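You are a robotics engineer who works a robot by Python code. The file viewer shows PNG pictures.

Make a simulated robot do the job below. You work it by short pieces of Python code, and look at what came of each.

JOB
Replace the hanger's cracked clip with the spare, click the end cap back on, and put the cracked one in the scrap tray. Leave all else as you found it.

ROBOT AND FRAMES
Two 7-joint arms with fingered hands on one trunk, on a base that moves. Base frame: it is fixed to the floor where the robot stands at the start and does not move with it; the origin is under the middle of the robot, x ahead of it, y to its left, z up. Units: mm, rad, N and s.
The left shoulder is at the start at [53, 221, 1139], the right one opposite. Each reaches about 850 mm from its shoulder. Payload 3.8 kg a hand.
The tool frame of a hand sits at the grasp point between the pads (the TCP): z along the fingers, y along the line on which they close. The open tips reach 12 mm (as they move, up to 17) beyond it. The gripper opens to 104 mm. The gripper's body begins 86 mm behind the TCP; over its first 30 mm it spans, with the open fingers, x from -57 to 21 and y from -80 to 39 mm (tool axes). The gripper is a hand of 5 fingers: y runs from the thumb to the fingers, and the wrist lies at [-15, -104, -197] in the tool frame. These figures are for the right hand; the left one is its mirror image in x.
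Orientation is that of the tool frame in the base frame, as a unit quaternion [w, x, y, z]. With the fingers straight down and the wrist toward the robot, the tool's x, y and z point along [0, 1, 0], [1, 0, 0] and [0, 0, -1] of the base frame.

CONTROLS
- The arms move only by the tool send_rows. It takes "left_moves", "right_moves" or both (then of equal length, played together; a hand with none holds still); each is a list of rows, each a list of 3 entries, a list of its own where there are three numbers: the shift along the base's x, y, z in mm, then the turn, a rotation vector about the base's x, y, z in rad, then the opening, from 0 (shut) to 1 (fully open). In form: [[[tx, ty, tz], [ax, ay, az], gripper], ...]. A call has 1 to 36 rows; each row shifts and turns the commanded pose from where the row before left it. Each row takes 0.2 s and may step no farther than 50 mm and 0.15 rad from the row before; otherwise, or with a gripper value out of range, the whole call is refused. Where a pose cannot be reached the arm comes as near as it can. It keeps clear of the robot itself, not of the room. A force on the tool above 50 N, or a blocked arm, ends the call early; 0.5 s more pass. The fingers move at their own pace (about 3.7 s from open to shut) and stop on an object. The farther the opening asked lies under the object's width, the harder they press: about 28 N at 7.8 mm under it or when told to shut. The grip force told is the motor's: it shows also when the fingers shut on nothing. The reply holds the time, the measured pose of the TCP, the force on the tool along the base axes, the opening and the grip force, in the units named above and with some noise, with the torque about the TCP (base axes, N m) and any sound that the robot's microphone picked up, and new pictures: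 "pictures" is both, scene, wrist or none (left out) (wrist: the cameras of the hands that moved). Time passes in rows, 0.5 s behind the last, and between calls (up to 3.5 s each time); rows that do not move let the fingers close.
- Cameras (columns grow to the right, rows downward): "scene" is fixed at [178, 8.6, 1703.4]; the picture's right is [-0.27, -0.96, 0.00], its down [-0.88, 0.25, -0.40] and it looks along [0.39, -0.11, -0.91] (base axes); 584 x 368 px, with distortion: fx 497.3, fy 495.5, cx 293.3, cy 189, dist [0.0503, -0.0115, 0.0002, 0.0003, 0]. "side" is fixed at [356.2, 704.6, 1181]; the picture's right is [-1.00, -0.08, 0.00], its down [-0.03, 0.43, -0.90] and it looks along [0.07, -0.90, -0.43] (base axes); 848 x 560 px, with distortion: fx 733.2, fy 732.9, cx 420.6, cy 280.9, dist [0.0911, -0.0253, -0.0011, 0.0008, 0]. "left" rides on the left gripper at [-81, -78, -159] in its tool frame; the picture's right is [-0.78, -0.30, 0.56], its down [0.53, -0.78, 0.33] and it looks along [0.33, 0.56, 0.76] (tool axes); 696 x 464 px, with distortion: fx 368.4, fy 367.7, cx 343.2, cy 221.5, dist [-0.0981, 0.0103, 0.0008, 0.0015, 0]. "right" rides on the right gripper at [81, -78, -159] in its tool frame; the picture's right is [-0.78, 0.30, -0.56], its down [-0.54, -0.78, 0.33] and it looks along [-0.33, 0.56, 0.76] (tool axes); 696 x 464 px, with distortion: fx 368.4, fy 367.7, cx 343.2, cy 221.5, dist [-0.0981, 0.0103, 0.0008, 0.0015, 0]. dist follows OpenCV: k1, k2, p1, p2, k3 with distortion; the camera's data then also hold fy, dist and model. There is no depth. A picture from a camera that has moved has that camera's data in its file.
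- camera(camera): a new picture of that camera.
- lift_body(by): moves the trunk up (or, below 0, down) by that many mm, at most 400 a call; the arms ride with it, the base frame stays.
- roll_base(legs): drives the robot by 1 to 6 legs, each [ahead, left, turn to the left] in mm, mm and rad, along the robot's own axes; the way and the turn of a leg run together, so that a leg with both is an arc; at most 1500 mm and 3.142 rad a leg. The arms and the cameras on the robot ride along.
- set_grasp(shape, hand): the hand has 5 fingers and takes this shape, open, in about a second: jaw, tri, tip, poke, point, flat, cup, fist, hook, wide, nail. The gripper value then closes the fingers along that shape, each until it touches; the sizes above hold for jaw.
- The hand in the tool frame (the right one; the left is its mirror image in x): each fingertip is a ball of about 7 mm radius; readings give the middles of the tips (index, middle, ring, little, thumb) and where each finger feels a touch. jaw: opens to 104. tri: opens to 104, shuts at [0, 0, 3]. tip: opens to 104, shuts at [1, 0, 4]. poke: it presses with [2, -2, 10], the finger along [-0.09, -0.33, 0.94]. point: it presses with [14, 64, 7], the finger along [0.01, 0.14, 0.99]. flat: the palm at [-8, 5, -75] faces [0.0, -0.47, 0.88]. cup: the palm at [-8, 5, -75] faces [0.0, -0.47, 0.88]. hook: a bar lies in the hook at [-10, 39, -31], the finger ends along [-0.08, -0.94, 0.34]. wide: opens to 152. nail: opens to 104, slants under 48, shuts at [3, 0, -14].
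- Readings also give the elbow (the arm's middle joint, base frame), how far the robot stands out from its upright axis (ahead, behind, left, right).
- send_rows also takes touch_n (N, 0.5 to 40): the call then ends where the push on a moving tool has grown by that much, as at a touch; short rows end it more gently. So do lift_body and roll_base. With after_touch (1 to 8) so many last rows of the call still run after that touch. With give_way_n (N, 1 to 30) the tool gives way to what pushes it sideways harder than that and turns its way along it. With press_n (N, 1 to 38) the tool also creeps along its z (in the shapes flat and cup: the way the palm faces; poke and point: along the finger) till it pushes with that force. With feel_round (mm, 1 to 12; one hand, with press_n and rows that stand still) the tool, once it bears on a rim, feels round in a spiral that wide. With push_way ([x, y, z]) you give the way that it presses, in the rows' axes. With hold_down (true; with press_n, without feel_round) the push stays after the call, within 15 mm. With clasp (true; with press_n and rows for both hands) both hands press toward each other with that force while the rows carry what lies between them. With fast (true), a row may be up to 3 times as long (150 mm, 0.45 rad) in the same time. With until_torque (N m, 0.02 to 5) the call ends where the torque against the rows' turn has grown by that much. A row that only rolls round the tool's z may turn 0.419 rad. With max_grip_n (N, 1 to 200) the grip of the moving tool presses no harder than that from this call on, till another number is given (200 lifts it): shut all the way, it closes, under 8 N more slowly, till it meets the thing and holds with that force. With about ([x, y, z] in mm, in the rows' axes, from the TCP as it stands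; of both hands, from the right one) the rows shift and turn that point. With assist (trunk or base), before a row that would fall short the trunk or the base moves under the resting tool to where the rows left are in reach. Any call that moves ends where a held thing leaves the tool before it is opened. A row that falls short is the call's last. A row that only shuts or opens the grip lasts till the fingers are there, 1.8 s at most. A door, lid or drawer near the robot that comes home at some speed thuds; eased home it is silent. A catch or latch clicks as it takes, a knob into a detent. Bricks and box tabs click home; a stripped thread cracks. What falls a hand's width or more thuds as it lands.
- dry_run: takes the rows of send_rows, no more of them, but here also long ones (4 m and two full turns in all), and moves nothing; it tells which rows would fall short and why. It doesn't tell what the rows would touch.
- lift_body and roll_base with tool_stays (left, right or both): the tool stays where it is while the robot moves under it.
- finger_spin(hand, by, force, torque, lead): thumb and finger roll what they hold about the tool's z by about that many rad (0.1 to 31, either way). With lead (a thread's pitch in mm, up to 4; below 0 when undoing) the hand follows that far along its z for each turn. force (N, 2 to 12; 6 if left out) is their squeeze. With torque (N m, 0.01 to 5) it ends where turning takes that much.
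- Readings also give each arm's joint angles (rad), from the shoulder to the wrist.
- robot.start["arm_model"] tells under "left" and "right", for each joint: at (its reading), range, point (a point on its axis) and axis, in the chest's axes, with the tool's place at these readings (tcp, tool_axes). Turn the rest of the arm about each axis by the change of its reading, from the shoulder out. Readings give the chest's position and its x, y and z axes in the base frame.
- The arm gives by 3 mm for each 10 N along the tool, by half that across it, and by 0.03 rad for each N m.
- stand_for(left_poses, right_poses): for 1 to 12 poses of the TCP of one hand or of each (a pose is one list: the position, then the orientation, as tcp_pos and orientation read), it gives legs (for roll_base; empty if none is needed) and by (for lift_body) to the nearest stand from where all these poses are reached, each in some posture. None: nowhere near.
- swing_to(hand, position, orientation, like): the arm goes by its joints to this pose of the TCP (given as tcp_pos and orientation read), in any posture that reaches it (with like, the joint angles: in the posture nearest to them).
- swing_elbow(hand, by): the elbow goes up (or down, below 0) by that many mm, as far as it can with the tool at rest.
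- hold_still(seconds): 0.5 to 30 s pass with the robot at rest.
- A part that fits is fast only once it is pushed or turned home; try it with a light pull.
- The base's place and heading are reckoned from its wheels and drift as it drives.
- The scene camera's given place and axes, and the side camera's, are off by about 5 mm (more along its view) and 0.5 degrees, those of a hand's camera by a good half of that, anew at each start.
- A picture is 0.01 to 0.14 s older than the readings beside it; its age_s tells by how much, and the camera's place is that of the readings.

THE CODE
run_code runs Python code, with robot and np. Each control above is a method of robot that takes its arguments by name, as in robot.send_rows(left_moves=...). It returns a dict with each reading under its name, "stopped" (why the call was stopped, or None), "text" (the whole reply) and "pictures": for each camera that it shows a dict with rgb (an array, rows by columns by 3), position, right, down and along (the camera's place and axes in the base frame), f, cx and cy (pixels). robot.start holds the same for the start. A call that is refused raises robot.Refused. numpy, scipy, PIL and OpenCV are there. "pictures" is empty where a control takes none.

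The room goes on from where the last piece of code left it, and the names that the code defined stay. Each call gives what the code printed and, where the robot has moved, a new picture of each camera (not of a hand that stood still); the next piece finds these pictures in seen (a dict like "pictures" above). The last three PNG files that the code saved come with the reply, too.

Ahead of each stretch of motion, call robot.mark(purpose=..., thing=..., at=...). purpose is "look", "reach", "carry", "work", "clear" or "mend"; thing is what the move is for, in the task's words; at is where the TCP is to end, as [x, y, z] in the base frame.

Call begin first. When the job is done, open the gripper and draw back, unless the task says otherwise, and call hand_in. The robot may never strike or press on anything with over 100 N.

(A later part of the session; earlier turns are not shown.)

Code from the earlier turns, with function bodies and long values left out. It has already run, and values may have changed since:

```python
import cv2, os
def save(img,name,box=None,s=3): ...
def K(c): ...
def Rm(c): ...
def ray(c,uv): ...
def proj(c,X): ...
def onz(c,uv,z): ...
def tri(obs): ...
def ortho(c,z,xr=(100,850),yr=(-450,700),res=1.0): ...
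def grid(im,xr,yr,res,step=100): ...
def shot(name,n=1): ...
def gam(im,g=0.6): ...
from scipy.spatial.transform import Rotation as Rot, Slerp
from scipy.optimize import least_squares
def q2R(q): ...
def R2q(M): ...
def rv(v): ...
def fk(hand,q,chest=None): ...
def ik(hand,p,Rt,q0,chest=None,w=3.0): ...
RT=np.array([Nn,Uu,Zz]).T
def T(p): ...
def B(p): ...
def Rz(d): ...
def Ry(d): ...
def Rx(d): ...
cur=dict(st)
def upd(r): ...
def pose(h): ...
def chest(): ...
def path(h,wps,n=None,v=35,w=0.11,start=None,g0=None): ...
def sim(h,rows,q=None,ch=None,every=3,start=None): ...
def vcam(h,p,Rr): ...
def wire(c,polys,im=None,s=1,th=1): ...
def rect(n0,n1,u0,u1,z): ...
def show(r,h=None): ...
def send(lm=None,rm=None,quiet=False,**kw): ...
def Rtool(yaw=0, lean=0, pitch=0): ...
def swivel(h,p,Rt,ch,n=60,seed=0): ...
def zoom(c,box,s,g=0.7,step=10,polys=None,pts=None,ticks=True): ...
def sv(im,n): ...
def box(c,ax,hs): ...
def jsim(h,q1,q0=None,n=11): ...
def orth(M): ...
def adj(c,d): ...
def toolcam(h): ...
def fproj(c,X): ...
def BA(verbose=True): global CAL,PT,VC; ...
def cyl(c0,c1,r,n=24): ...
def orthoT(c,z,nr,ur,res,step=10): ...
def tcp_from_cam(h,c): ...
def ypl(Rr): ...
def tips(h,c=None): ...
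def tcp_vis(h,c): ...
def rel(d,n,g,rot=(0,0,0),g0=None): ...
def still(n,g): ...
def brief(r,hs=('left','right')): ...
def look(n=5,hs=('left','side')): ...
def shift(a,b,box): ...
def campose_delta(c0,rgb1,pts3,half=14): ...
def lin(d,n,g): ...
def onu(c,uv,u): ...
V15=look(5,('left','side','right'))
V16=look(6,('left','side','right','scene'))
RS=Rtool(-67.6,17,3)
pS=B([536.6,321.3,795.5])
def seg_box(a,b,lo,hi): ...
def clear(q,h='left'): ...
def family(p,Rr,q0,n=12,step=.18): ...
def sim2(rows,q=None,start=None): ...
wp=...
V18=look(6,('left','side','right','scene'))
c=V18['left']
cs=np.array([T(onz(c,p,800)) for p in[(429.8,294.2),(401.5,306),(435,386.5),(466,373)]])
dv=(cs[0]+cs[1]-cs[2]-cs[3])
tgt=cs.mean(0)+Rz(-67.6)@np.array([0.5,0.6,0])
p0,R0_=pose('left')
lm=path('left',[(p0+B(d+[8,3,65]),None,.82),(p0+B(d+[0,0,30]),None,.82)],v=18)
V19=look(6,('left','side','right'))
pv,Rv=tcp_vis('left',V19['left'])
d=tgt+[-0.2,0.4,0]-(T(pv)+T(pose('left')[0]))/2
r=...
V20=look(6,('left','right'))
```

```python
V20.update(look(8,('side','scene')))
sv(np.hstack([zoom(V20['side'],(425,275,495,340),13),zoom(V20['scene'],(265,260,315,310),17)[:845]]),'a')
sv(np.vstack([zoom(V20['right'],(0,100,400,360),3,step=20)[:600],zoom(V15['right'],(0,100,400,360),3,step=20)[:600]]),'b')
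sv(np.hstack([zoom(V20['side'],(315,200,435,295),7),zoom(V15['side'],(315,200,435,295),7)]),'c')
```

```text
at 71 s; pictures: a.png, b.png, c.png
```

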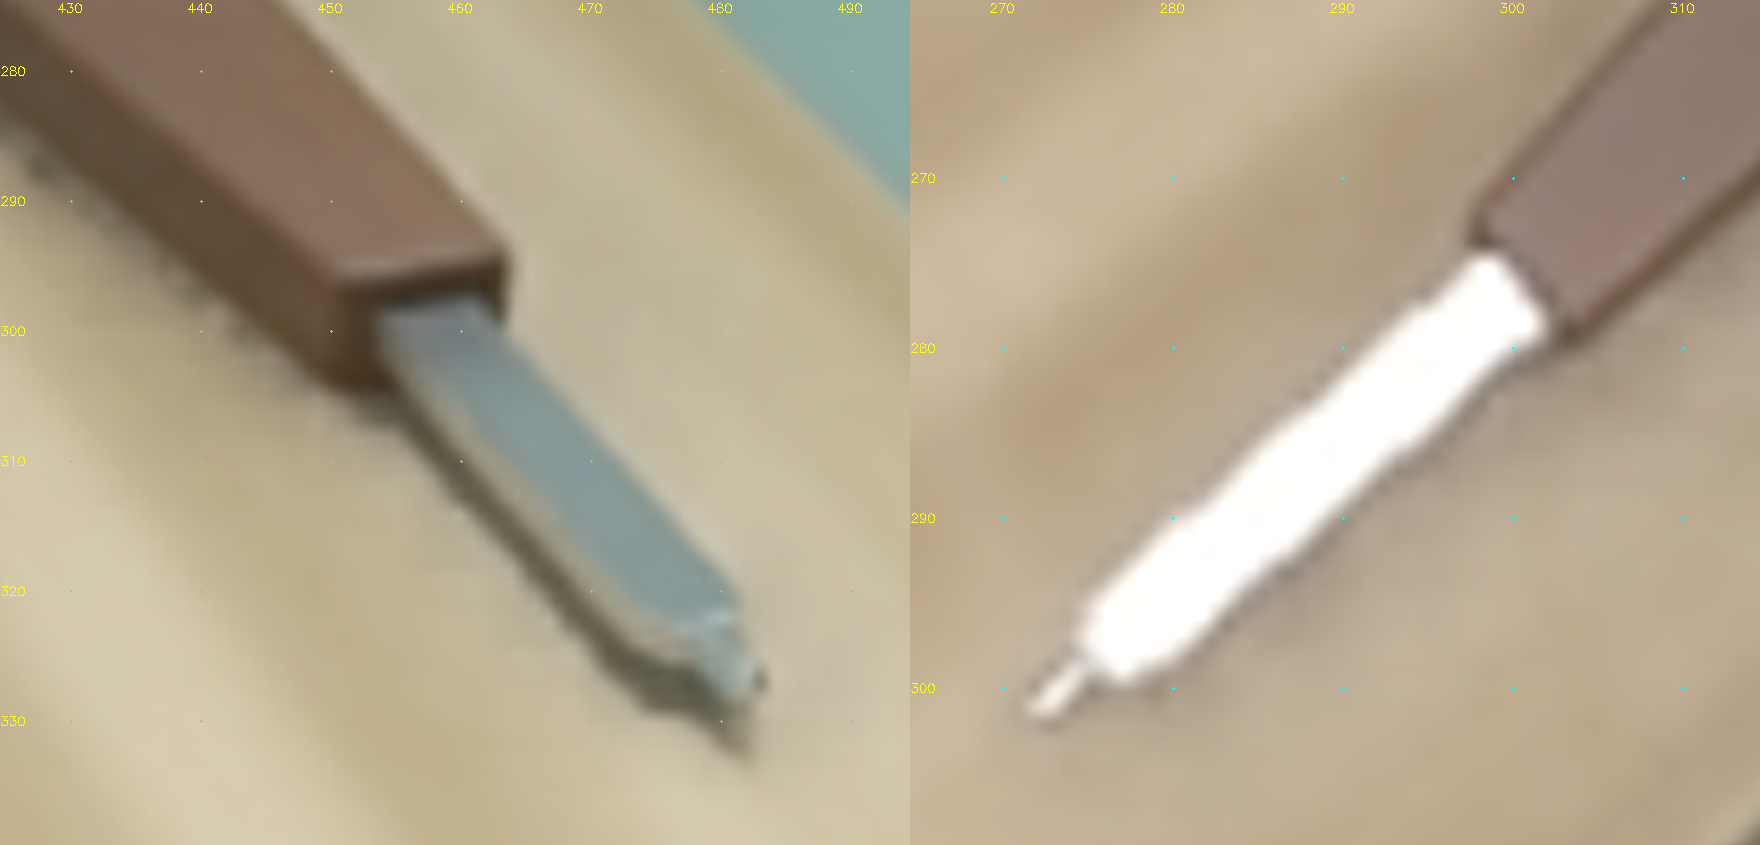

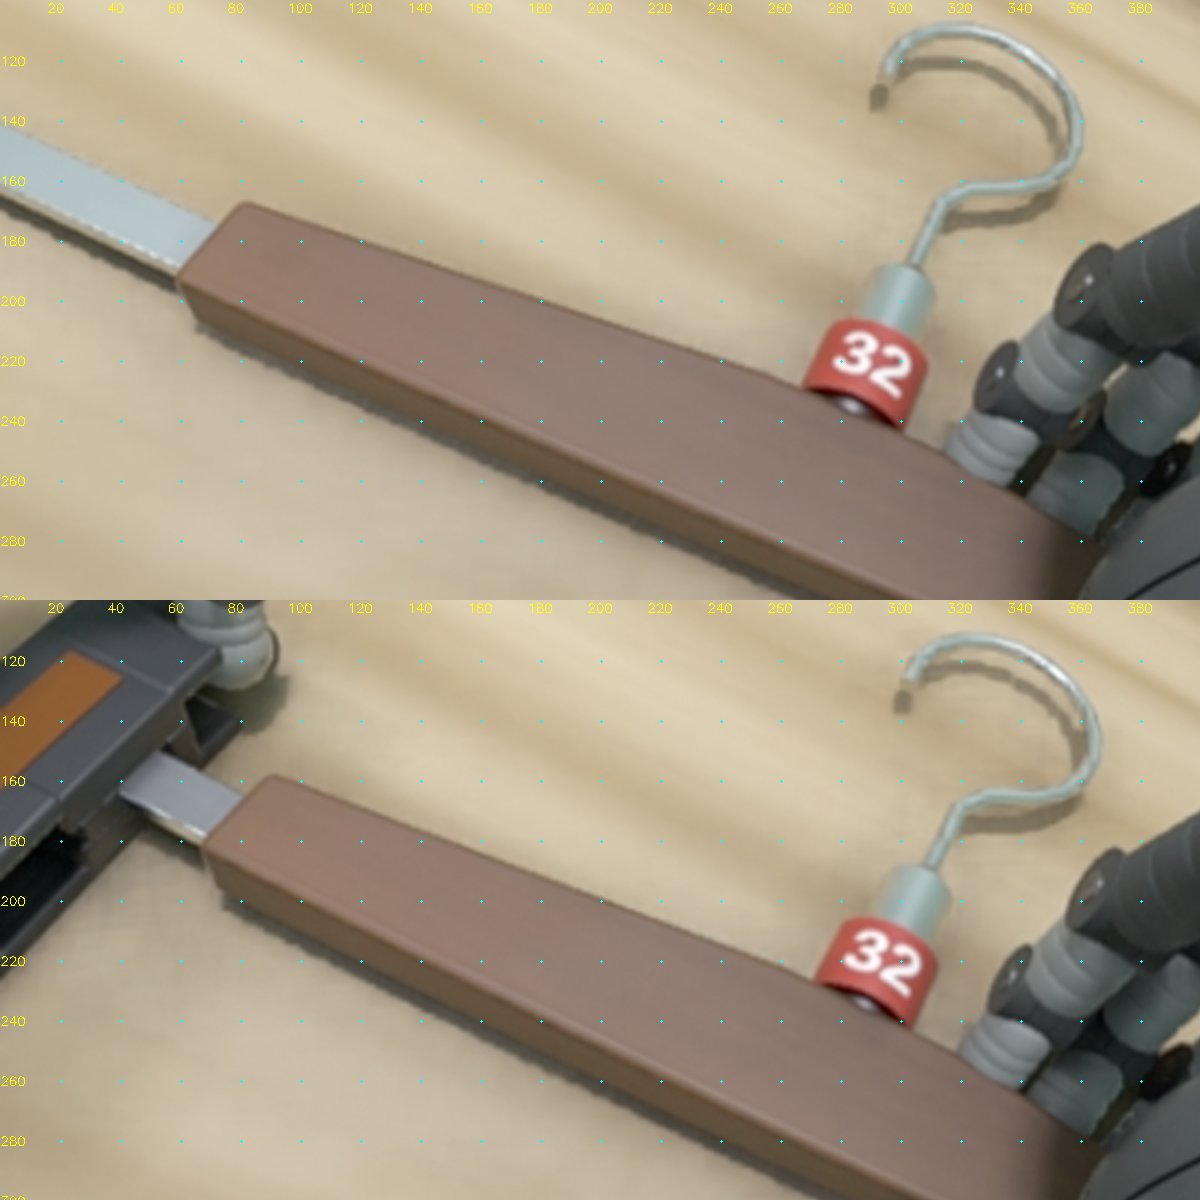

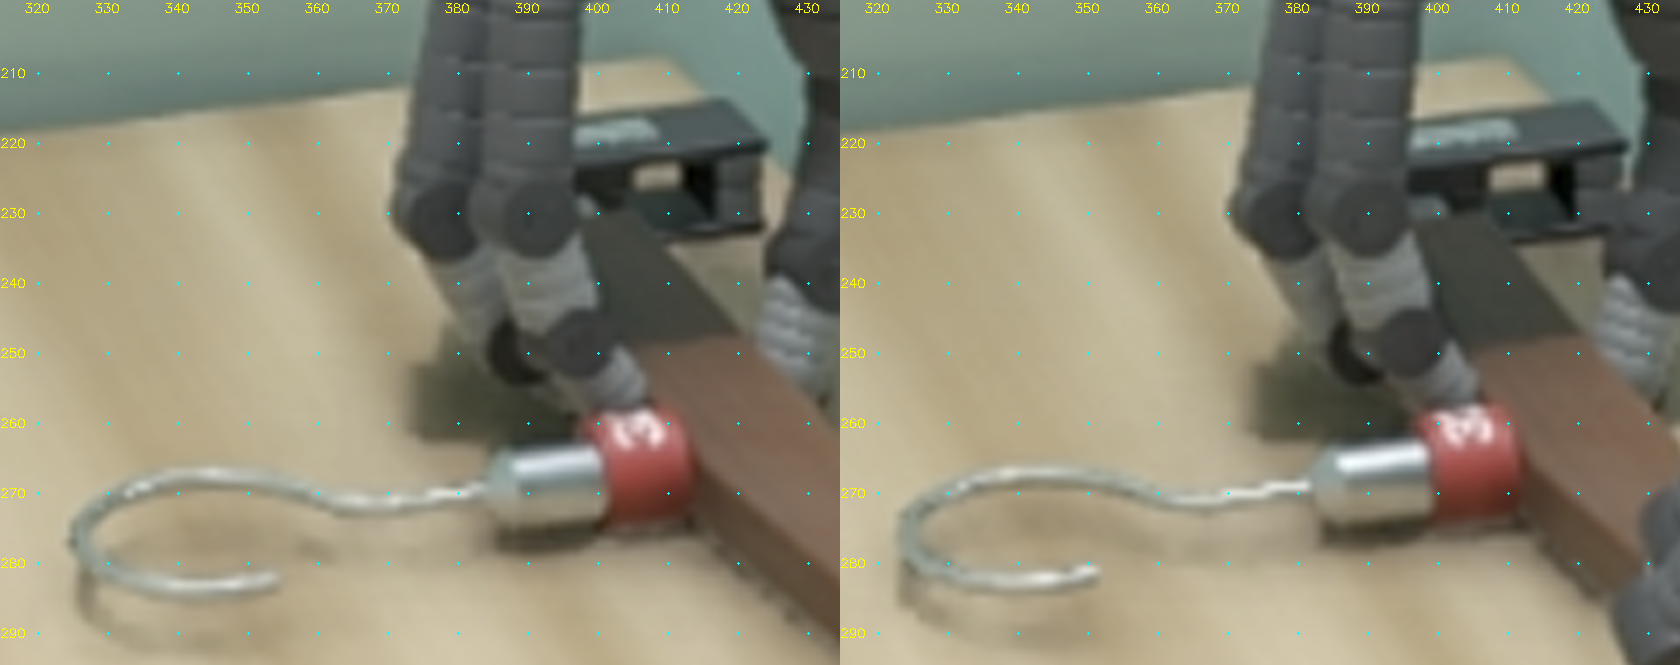

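```python
s_,d_,r_=V20['scene'],V20['side'],V20['right']
for n,o in[('tip',[(s_,(272.2,301.4)),(d_,(481.2,327.3))]),('root',[(s_,(300.2,276.5)),(d_,(457.4,298.2))]),('bodyH',[(s_,(297.6,272.7)),(d_,(450.2,296.2)),(r_,(81,166.5))]),('bodyJ',[(s_,(303.8,279.3)),(d_,(463.7,293.7)),(r_,(59,192))])]:
    X,e=tri(o);print(n,T(X),e)
print('ref',T(tri([(VC['S'],(297.5,271.3)),(VC['D'],(448.7,294.3)),(VC['R4'],(97,192.7))])[0]))
p0,R0_=pose('left')
RK2=Rtool(0,17,3);pPre=B([304,-120,803])
wp=[(p0+B([2,1,40]),None,0),(B([562,326,920]),RS,0),(B([586,255,1015]),Rtool(-58,15,4),0),(B([550,80,1025]),Rtool(-28,12,3),0),(B([440,-70,940]),Rtool(-7,14,3),0),(B([325,-116,845]),RK2,0),(pPre,RK2,0)]
lm=path('left',wp,v=31);print(len(lm));sim2(lm);print(robot.dry_run(left_moves=lm)['text'])
```

```text
tip [ 314.52 -151.54  785.  ] [0.4, 0.4]
root [ 314.8  -219.74  788.28] [0.1, 0.1]
bodyH [ 323.22 -220.29  792.06] [0.6, 0.6, 0.1]
bodyJ [ 306.23 -220.74  792.24] [0.4, 0.3, 0.1]
ref [ 325.03 -221.45  794.44]
29
0 e0.0 [ 0.16  0.9   0.06  0.87  1.68 -1.44 -1.38] [ 254.  381. 1090.] [536. 319. 807.] [(17, 'cam', 'col'), (30, 'palmB', 'board')]
2 e0.0 [ 0.08  0.98  0.14  1.02  1.72 -1.48 -1.27] [ 246.  399. 1106.] [542. 322. 858.] [(41, 'cam', 'col'), (42, 'thumb', 'col')]
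4 e0.0 [ 0.15  1.05  0.14  1.05  1.74 -1.56 -1.18] [ 259.  406. 1127.] [561. 326. 917.] [(62, 'thumb', 'col'), (63, 'palmB', 'board')]
6 e0.0 [ 0.11  1.1   0.23  1.23  1.76 -1.52 -0.96] [ 256.  416. 1139.] [577. 300. 977.] [(72, 'thumb', 'col'), (80, 'fing', 'board')]
8 e0.0 [ 0.09  1.11  0.26  1.41  1.73 -1.44 -0.72] [ 254.  418. 1142.] [ 586.  256. 1015.] [(80, 'thumb', 'col'), (88, 'fing', 'board')]
10 e0.0 [-0.01  1.07  0.3   1.66  1.58 -1.27 -0.38] [ 241.  420. 1132.] [ 582.  202. 1021.] [(88, 'fing', 'board'), (97, 'thumb', 'col')]
12 e0.0 [-0.    1.06  0.21  1.9   1.32 -1.16  0.05] [ 240.  417. 1125.] [ 569.  135. 1024.] [(96, 'fing', 'board'), (113, 'thumb', 'rod')]
14 e0.0 [ 0.1   1.    0.03  2.09  0.99 -1.2   0.47] [ 250.  400. 1109.] [ 548.   75. 1025.] [(78, 'thumb', 'rod'), (110, 'elbow', 'head')]
16 e0.0 [ 0.18  0.88 -0.15  2.2   0.72 -1.3   0.74] [ 255.  372. 1082.] [ 518.   24. 1011.] [(67, 'thumb', 'rod'), (79, 'elbow', 'head')]
18 e0.0 [ 0.2   0.73 -0.34  2.26  0.41 -1.39  0.95] [ 247.  337. 1048.] [483. -23. 981.] [(54, 'elbow', 'head'), (72, 'upper', 'head')]
20 e0.0 [ 0.18  0.59 -0.52  2.25  0.12 -1.46  1.12] [ 230.  303. 1019.] [447. -63. 947.] [(46, 'elbow', 'head'), (64, 'upper', 'head')]
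22 e0.0 [ 0.13  0.49 -0.67  2.23 -0.1  -1.46  1.25] [ 205.  284. 1002.] [407. -91. 914.] [(61, 'elbow', 'head'), (79, 'upper', 'head')]
24 e0.0 [ 0.03  0.43 -0.81  2.2  -0.32 -1.44  1.39] [172. 278. 990.] [ 356. -108.  877.] [(89, 'elbow', 'head'), (107, 'upper', 'head')]
26 e0.0 [-0.04  0.39 -0.9   2.1  -0.48 -1.37  1.53] [145. 276. 985.] [ 317. -118.  832.] [(114, 'elbow', 'head'), (132, 'upper', 'head')]
28 e0.0 [-0.07  0.38 -0.94  2.02 -0.54 -1.31  1.59] [137. 276. 984.] [ 304. -120.  803.] [(121, 'elbow', 'head'), (139, 'upper', 'head')]
every row is in reach
left fingertips at the last pose, as now bent (base frame): [[366.0, 27.0, 804.0], [357.0, 41.0, 799.0], [300.0, 52.0, 856.0], [295.0, 64.0, 858.0], [294.0, 3.0, 798.0]]
at 71 s; pictures: scene, side
```

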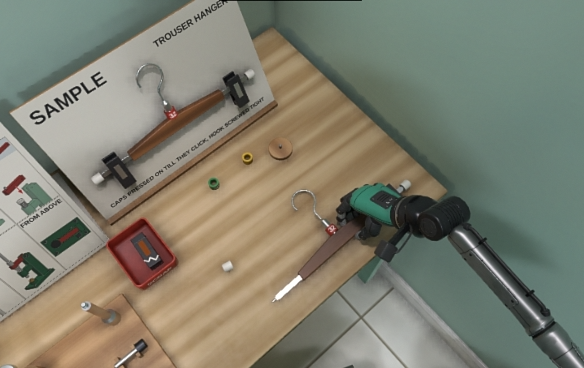

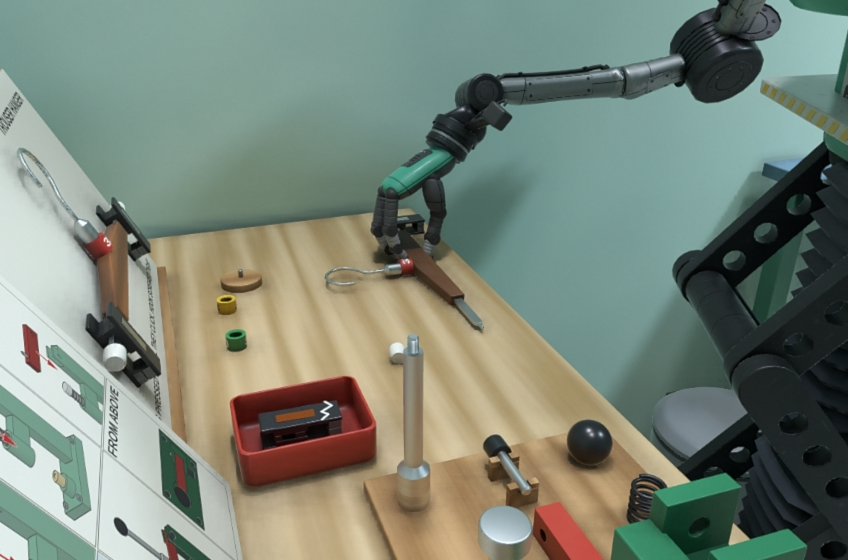

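```python
pPre=B([304,-120,840])
wp=[(p0+B([2,1,40]),None,0),(B([562,326,920]),RS,0),(B([586,255,1015]),Rtool(-58,15,4),0),(B([550,80,1025]),Rtool(-28,12,3),0),(B([430,-70,945]),Rtool(-7,14,3),0),(pPre,RK2,0)]
lm=path('left',wp,v=31)
rm=still(len(lm)-12,0)+lin([0,0,2.2],6,0)+still(6,0)
for k in range(len(lm)-12,len(lm)-6): rm[k][1]=(B([np.radians(1.2),0,0])/6).tolist()
robot.mark(purpose='carry',thing='the spare clip to the end of the bar',at=B([304,-130,796]).tolist())
r=brief(send(lm,rm,quiet=True));print(cur['left_fingertips'])
V21=look(8,('left','side','right','scene'))
sv(np.hstack([zoom(V21['side'],(425,275,495,340),13),zoom(V21['scene'],(265,260,315,310),17)[:845]]),'a')
sv(zoom(V21['left'],(290,190,540,400),5),'b')
sv(zoom(V21['right'],(0,110,130,220),6),'c')
print(shift(V20['left']['rgb'],V21['left']['rgb'],(318,243,352,315)))
```

```text
stopped: None t 76.8
left T [ 305.36 -118.65  839.5 ] ypl [ 0.33 17.04  2.82] F [-0.47 -0.55 -0.1 ] M [0.02 0.   0.  ] open 57.7 grip 13.8 elb [165. 278. 988.]
right T [ 321.36 -357.16  795.  ] ypl [ -0.78 -13.77   2.01] F [0.19 0.9  0.5 ] M [0.02 0.01 0.  ] open 17.1 grip 27.9 elb [-112. -363. 1020.]
   left_touch : [[-9.1, 34.5, 0.5], [8.1, 35.3, 7.6], None, None, [1.1, -31.8, 2.5]]
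   right_touch : [[8.7, 12.8, 3.8], [-9.8, 10.8, 4.5], [-25.9, 10.0, 0.0], [-42.2, 7.7, -13.0], [2.9, -14.7, 3.4]]
[[-8.7, 38.8, 3.9], [8.9, 36.3, 4.0], [25.1, -3.8, -65.5], [37.7, -6.0, -71.0], [1.3, -37.2, 3.1]]
[-0.89  0.64  0.93]
at 77 s; pictures: scene, left, side, a.png, b.png, c.png
```

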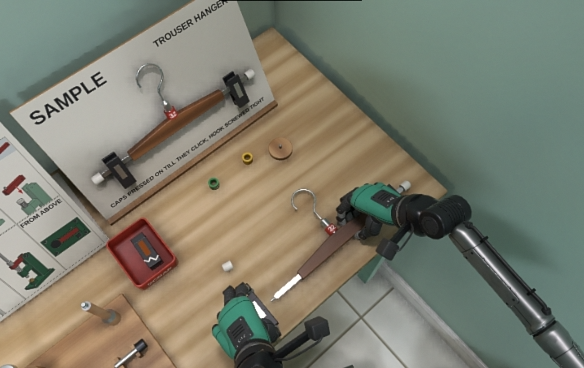

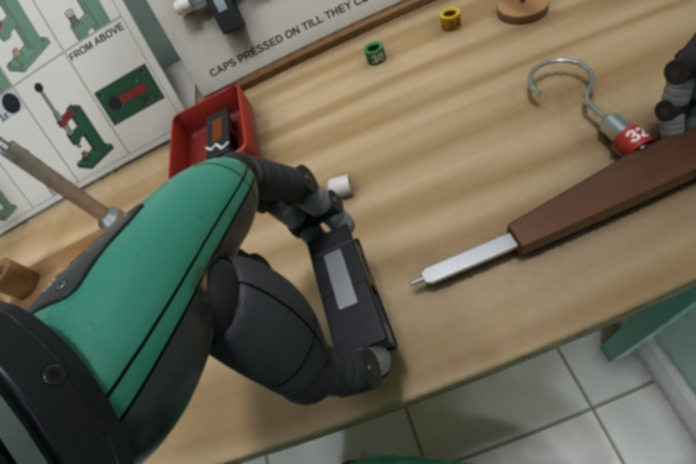

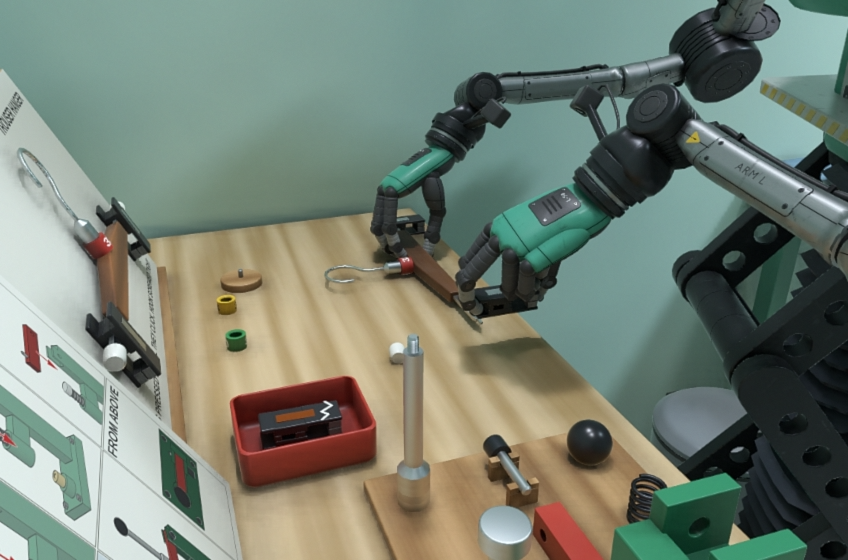

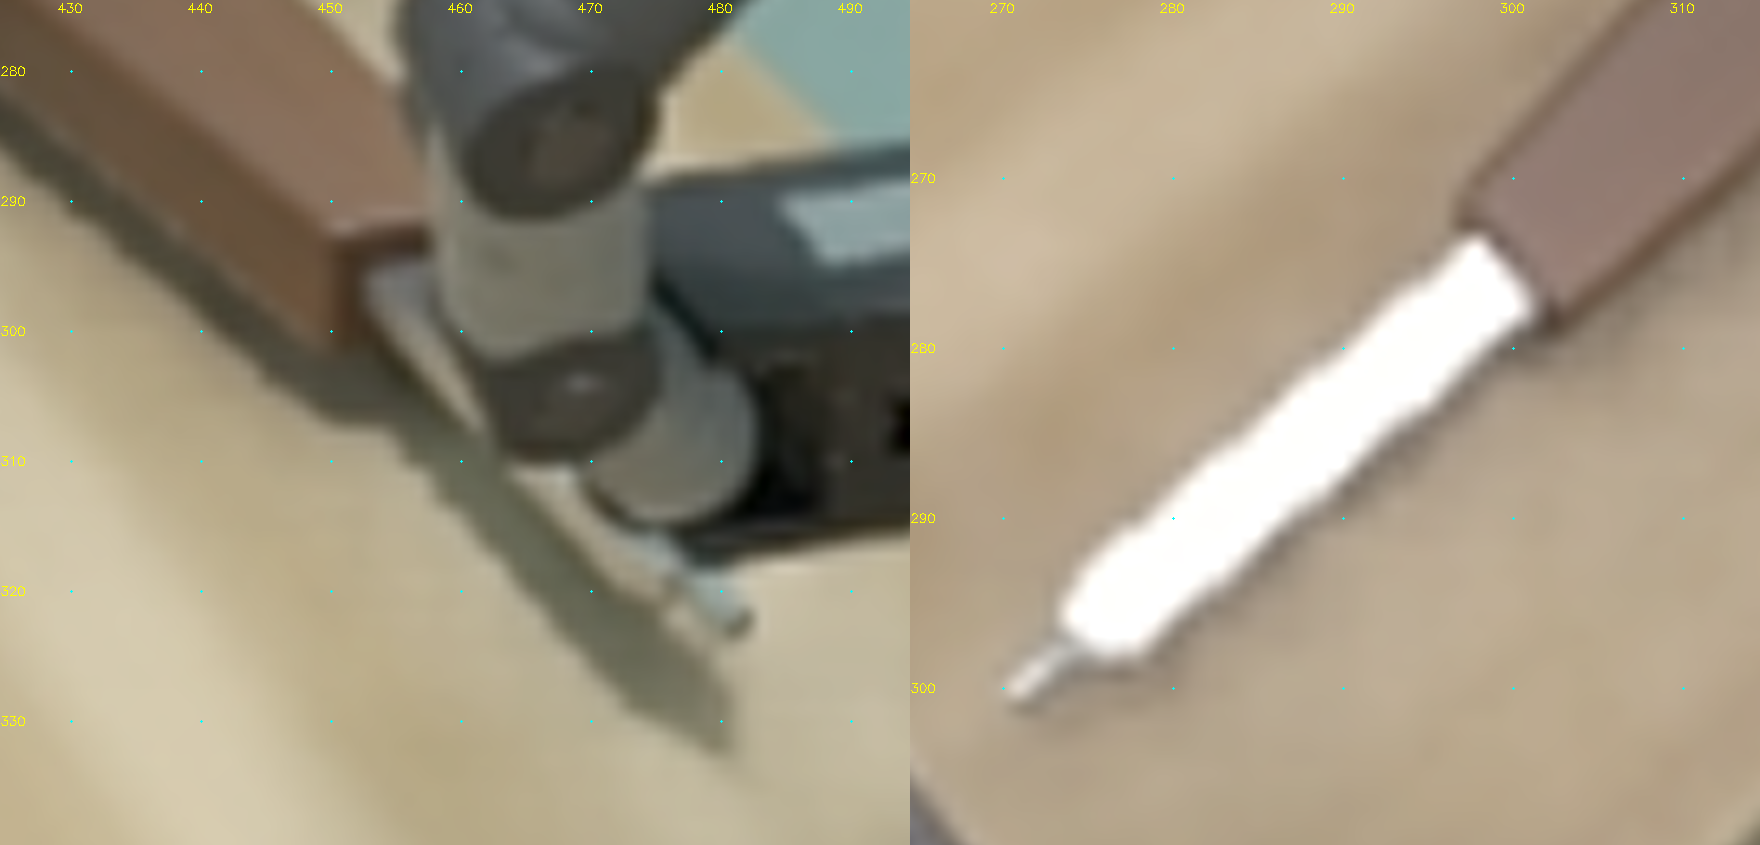

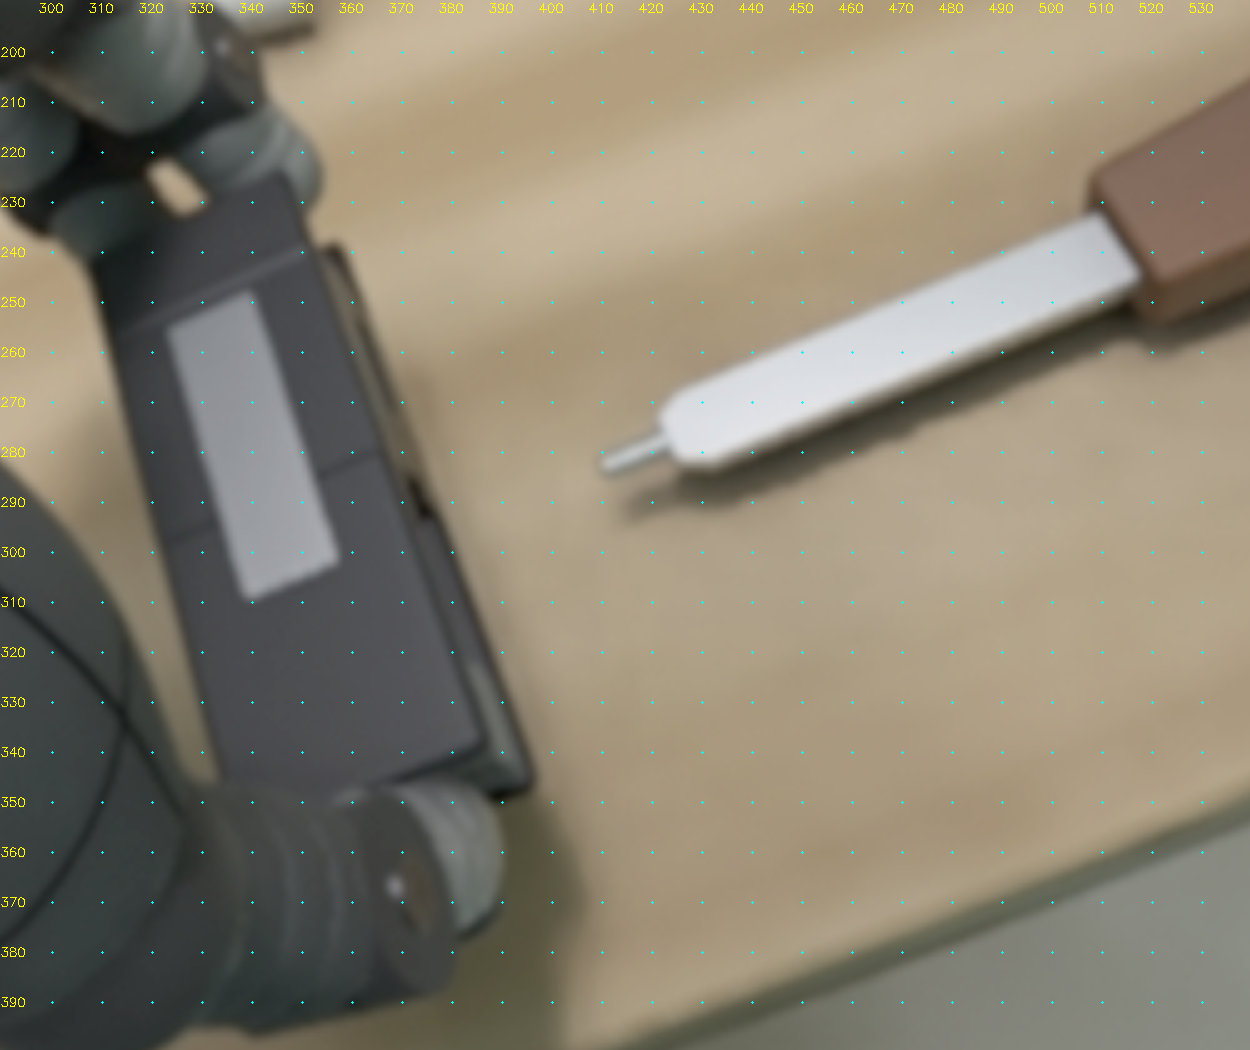

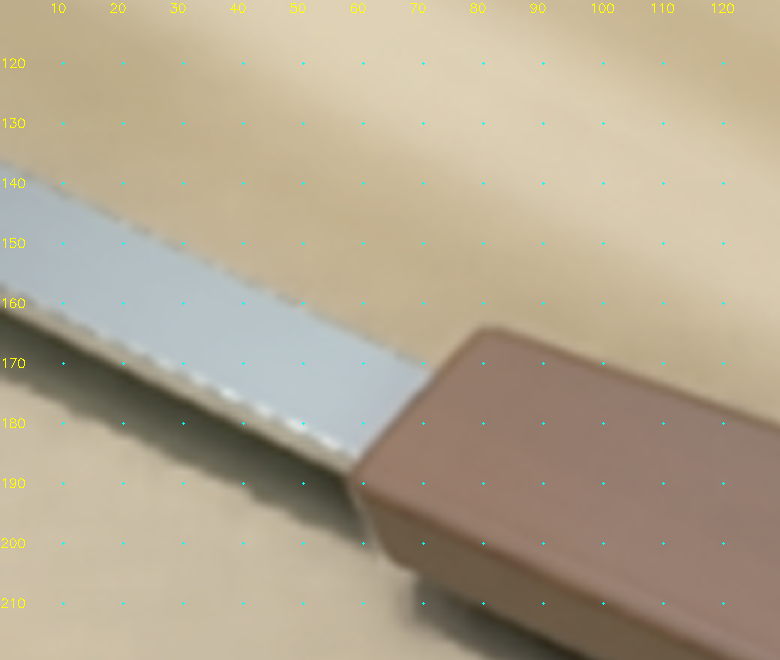

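```python
s_,d_,l_=V21['scene'],V21['side'],V21['left']
Xt,e=tri([(s_,(270.6,300.5)),(d_,(481,322.2)),(l_,(409.8,283.2))]);print('tip',T(Xt),e)
Xt2,e=tri([(s_,(270.6,300.5)),(d_,(481,322.2))]);print('tip',T(Xt2),e)
Xr,e=tri([(s_,(299.5,275.3)),(d_,(456.7,294.7)),(l_,(513.7,237.6))]);print('root top',T(Xr),e)
print('bar L',[T(onz(l_,p,793.5)) for p in[(509.5,231.6),(517.7,243.6),(424.7,268.3),(431.5,281.5)]])
def fitpose(obs,p0,R0_,w=0.05):
    def f(x):
        Rr=rv(x[3:])@R0_;return np.r_[np.concatenate([(fproj(c,x[:3]+Rr@np.array(m,float))-uv)/0.5 for c,m,uv in obs]),x[3:]/w]
    s=least_squares(f,np.r_[p0,0,0,0],x_scale=[1,1,1,.01,.01,.01]);Rr=rv(s.x[3:])@R0_
    print('fit',T(s.x[:3]),'rot about n,u,z',np.degrees(Rot.from_matrix(RT.T@Rr).as_rotvec()),'rms',np.std(s.fun)*.5);return s.x[:3],Rr
pv,Rv=tcp_vis('left',l_);print('tcp',T(pv),ypl(Rv))
obs=[(l_,(22,-12.5,10),(346.5,223.8)),(l_,(22,12.5,10),(307,240.7)),(l_,(-45,-12.5,10),(386,337.3)),(l_,(-45,-12.5,-10),(397.2,347.2)),(l_,(22,-12.5,-10),(358.3,239.8)),(l_,(9,5,10.3),(323,255)),(l_,(9,-5,10.3),(340,247.3)),(l_,(-23.3,5,10.3),(338.5,309.7)),(l_,(-23.3,-5,10.3),(357.6,302))]
fitpose(obs,pv,RT)
sv(zoom(d_,(465,275,545,330),14),'a')
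l0=V15['left']
obs0=[(l0,(22,-12.5,10),(347.3,225.8)),(l0,(22,12.5,10),(308,243)),(l0,(-45,-12.5,10),(388.7,339.7)),(l0,(-45,-12.5,-10),(398.3,349.8)),(l0,(9,5,10.3),(324.7,257.5)),(l0,(9,-5,10.3),(342,249.8)),(l0,(-23.3,5,10.3),(341,312)),(l0,(-23.3,-5,10.3),(360,304))]
fitpose(obs0,tcp_vis('left',l0)[0],RT);print(T(tcp_vis('left',l0)[0]))
```

```text
tip [ 316.03 -149.56  792.62] [0.1, 0.4, 0.4]
tip [ 316.2  -149.56  792.79] [0.2, 0.2]
root top [ 316.38 -219.2   793.57] [0.1, 0.2, 0.2]
bar L [array([ 321.43, -219.15,  793.5 ]), array([ 311.95, -219.31,  793.5 ]), array([ 320.76, -161.71,  793.5 ]), array([ 310.83, -162.09,  793.5 ])]
tcp [ 304.84 -118.73  838.58] [ 0.28 17.09  2.83]
fit [ 317.02 -118.81  835.71] rot about n,u,z [-2.49 -0.03 -0.22] rms 0.4081076905754656
fit [ 321.93 -191.04  791.68] rot about n,u,z [-0.86 -0.82 -1.5 ] rms 0.3656459791956968
[ 310.65 -190.64  795.68]
at 77 s; pictures: a.png
```

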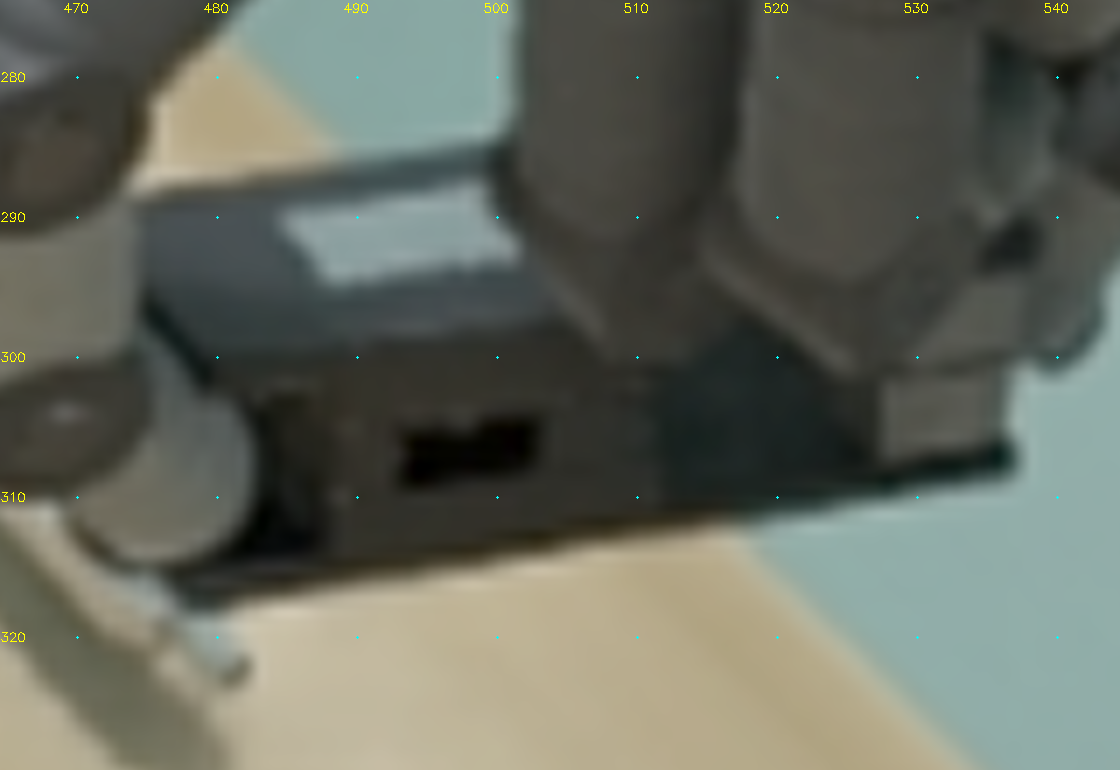

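```python
obsS=[(d_,(0,12.5,0),(498,306.5)),(d_,(-45,12.5,-10),(537.3,308.5)),(d_,(22,12.5,-10),(478.5,318.3)),(d_,(9,-5,10.3),(484.3,289.8)),(d_,(9,5,10.3),(488,295))]
pc_,Rc_=fitpose(obs+obsS+obsS,pv,RT)
print([(fproj(c,pc_+Rc_@np.array(m))-uv).round(1).tolist() for c,m,uv in obs+obsS])
print('mouth',T(pc_+Rc_@np.array([0,-12.5,0])))
l0,d0=V16['left'],V16['side']
o1=[(l0,m,(uv[0]-.49,uv[1]+.2)) for c,m,uv in obs0];o2=[(d0,(0,12.5,0),(487.7,341.3)),(d0,(-45,12.5,-10),(526.8,342)),(d0,(22,12.5,-10),(467.7,352.7))]
fitpose(o1+o2+o2,tcp_vis('left',l0)[0],RT);print(T(tcp_vis('left',l0)[0]))
```

```text
fit [ 317.7  -118.71  834.68] rot about n,u,z [-2.75 -0.74 -0.41] rms 0.43780048241795655
[[0.1, -0.6], [-0.3, 0.8], [0.0, 0.6], [-0.7, -0.5], [-0.0, -0.6], [0.7, 0.0], [0.3, 0.3], [0.4, -0.5], [-0.3, -0.5], [0.8, -0.2], [0.2, -0.1], [-0.3, -0.4], [0.0, 0.8], [0.3, 0.2]]
mouth [ 317.61 -131.2   835.28]
fit [ 323.87 -127.26  790.48] rot about n,u,z [-0.62 -0.6  -1.34] rms 0.5026541012910319
[ 311.8  -127.49  796.21]
at 77 s; pictures: none, as the robot has not moved
```

```python
rows=rel([-1.2,-3,-28],3,0,rot=(2.5,0,0))+rel([0,-10,-13.8],3,0)
r=brief(send(lm=rows,quiet=True))
V22=look(8,('left','side','right','scene'))
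sv(np.hstack([zoom(V22['left'],(295,205,455,355),6),zoom(V22['side'],(445,285,535,360),12)]),'a')
print(shift(V21['left']['rgb'],V22['left']['rgb'],(318,243,352,315)),shift(V21['right']['rgb'],V22['right']['rgb'],(45,155,115,205)))
```

```text
stopped: None t 78.2
left T [ 304.19 -132.21  798.7 ] ypl [ 0.31 14.69  2.83] F [ 0.27  0.1  -0.9 ] M [-0.03 -0.02 -0.01] open 58.5 grip 14.5 elb [162. 260. 982.]
right T [ 321.1  -357.48  794.9 ] ypl [ -0.78 -13.77   2.01] F [-0.59  0.16  0.2 ] M [-0.05 -0.03  0.  ] open 17.1 grip 27.8 elb [-112. -363. 1020.]
   left_touch : [[-9.1, 35.3, 1.7], [8.8, 35.2, 7.3], None, None, [0.8, -32.3, 3.2]]
   right_touch : [[10.4, 12.8, 3.7], [-9.9, 11.3, 4.0], [-25.0, 9.2, 0.0], [-42.2, 7.6, -12.2], [1.9, -14.3, 3.2]]
[0.35 0.09 0.95] [0.03 0.07 1.  ]
at 78 s; pictures: scene, left, side
```

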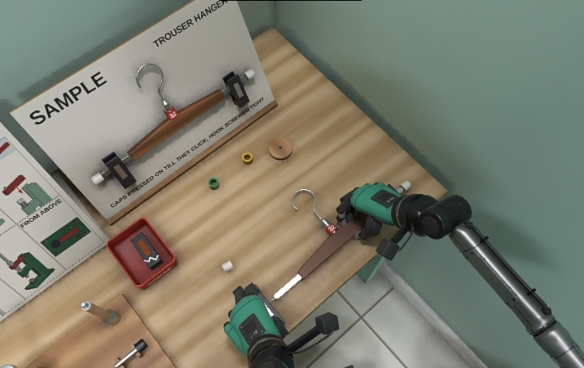

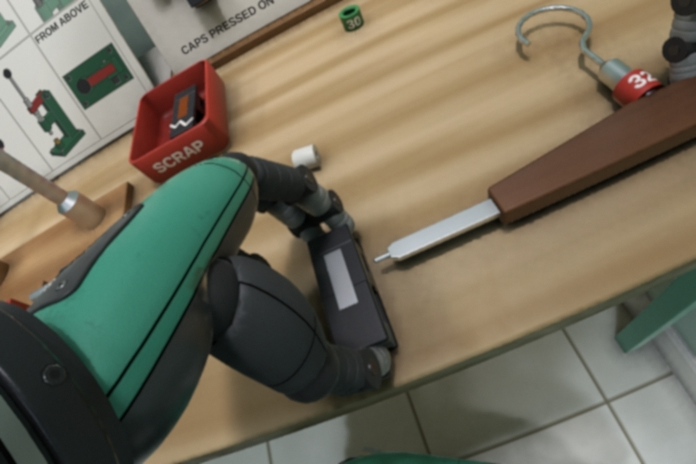

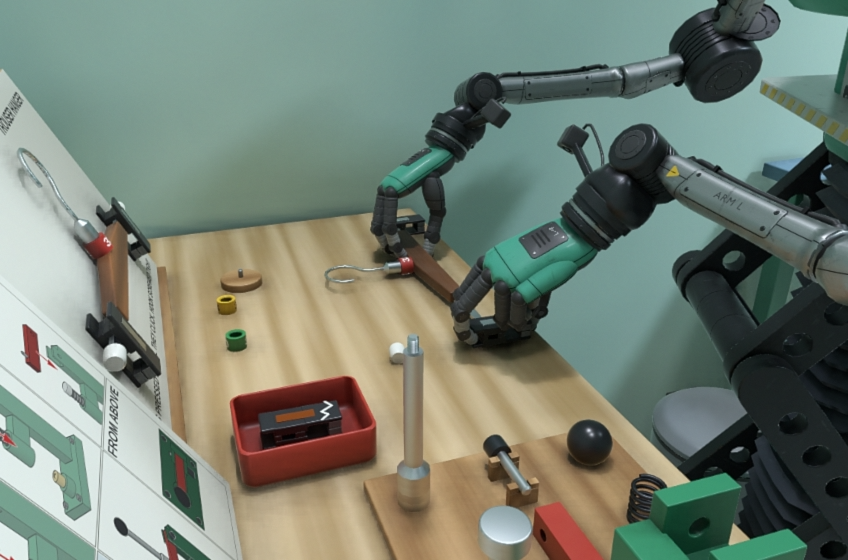

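```python
l2,d2=V22['left'],V22['side']
axis=[(B([[316.1,-220,791.9],[316.1,-115,793.0]]),(255,0,0))]
sv(np.hstack([zoom(l2,(295,205,455,355),6,polys=axis),zoom(d2,(445,285,535,360),12,polys=axis,pts=B([[316.1,-119.5,793]]))]),'d')
```

```text
at 78 s; pictures: none, as the robot has not moved
```

View /workdir/runs/start0/d.png

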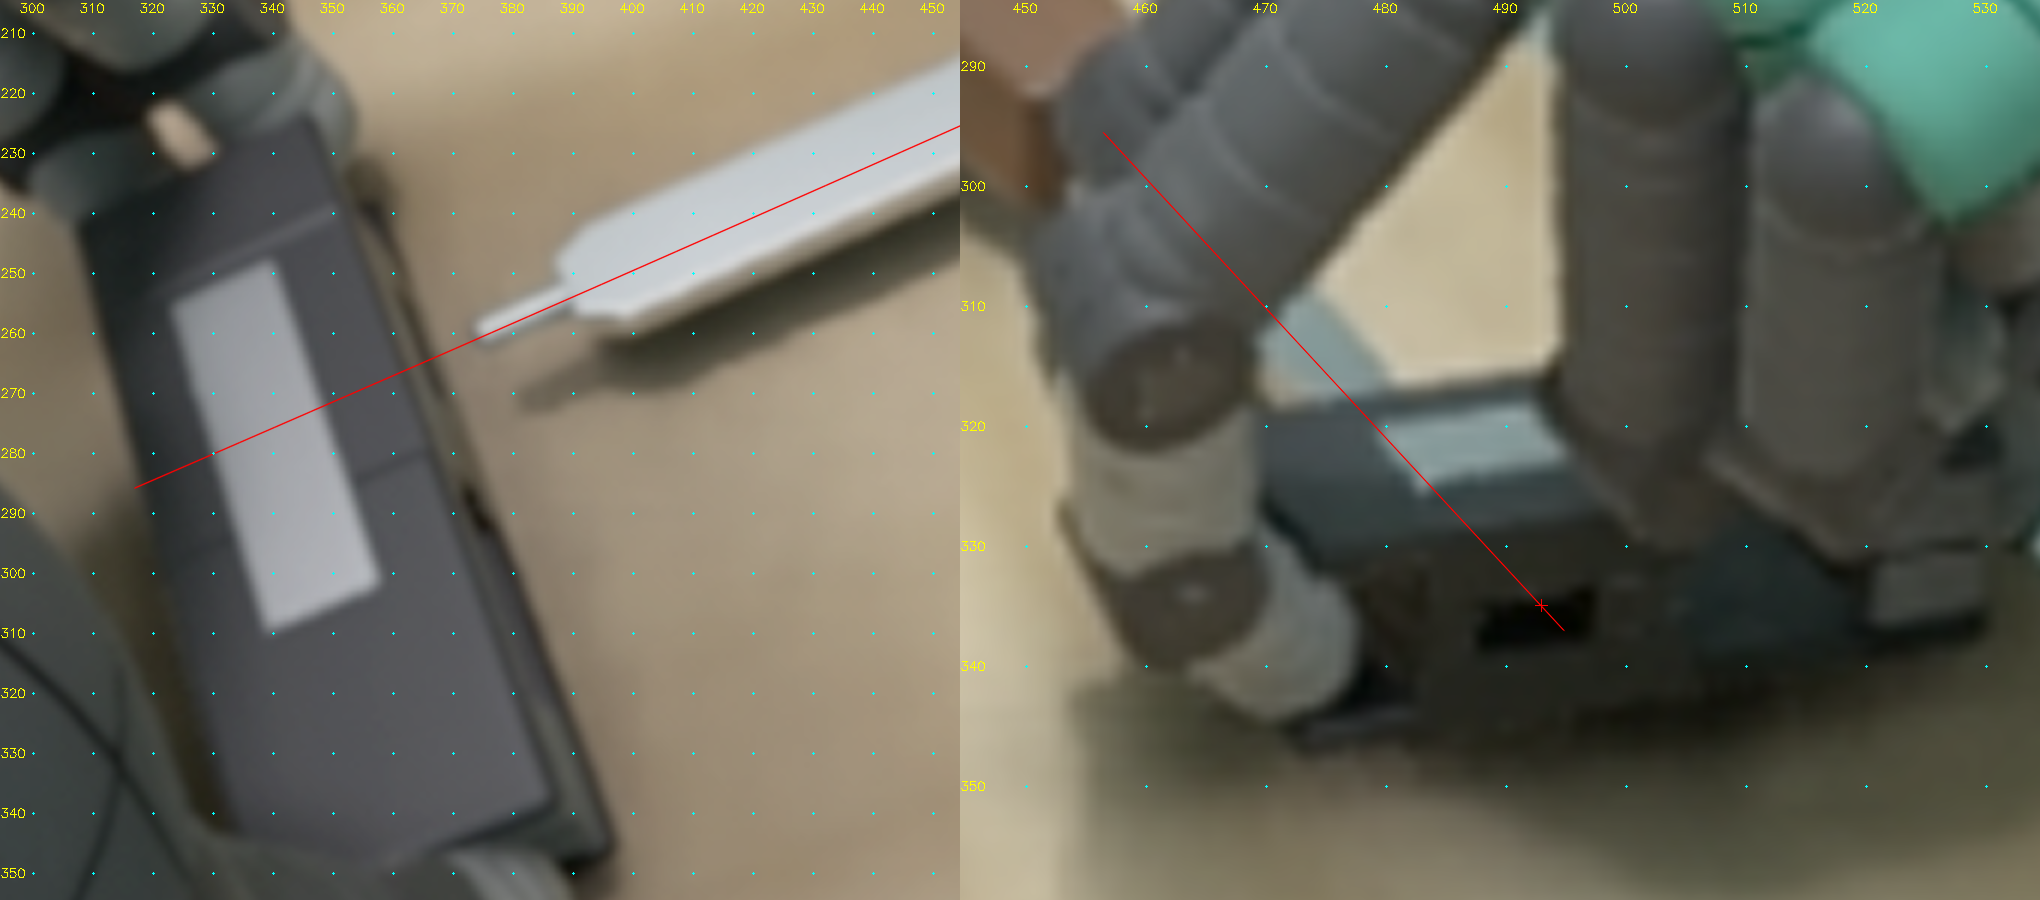

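```python
import glob
print(os.getcwd())
for f in sorted(glob.glob('*.png'),key=os.path.getmtime)[-8:]: print(f,os.path.getmtime(f),os.path.getsize(f))
```

```text
/workdir/runs/start0
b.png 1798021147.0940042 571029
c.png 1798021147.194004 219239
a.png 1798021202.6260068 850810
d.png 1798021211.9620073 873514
at 78 s; pictures: none, as the robot has not moved
```

```python
robot.mark(purpose='work',thing='slide the spare clip onto the bar',at=B([304.2,-189.7,798.3]).tolist())
r=brief(send(lm=lin([0,-4,0.3],2,0)+lin([0,-20,-0.1],10,0)+lin([0.1,-33.5,-0.4],10,0),touch_n=5,quiet=True))
V23=look(6,('left','side','right','scene'))
sv(np.hstack([zoom(V23['left'],(285,205,455,355),5),zoom(V23['side'],(430,275,520,350),10)]),'a')
sv(zoom(V23['right'],(0,80,150,240),5),'b')
```

```text
stopped: stopped in row 13 (left hand): the force on the tool changed by as much as was asked; the commanded pose now lies on the row's line, as far along as the tool got t 81.3
left T [ 303.45 -150.8   798.  ] ypl [ 0.48 14.44  2.78] F [-0.57  1.14 -0.2 ] M [-0.01  0.02  0.01] open 58.3 grip 13.9 elb [163. 240. 981.]
right T [ 322.09 -360.58  795.6 ] ypl [ -1.47 -13.63   1.9 ] F [ 0.99 -1.44 -0.4 ] M [-0.01 -0.   -0.19] open 17.5 grip 28.2 elb [-112. -362. 1018.]
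   left_touch : [[-9.2, 35.3, 1.8], [7.7, 34.9, 8.3], None, None, [0.1, -31.7, 2.3]]
   right_touch : [[7.4, 14.9, 3.6], [-8.6, 11.4, 4.0], [-25.5, 8.2, 0.2], None, [1.4, -13.3, 2.9]]
   stopped in row 13 (left hand) : the force on the tool changed by as much as was asked; the commanded pose now lies on the row's line, as far along as the tool got
at 81 s; pictures: scene, left, side, a.png, b.png
```

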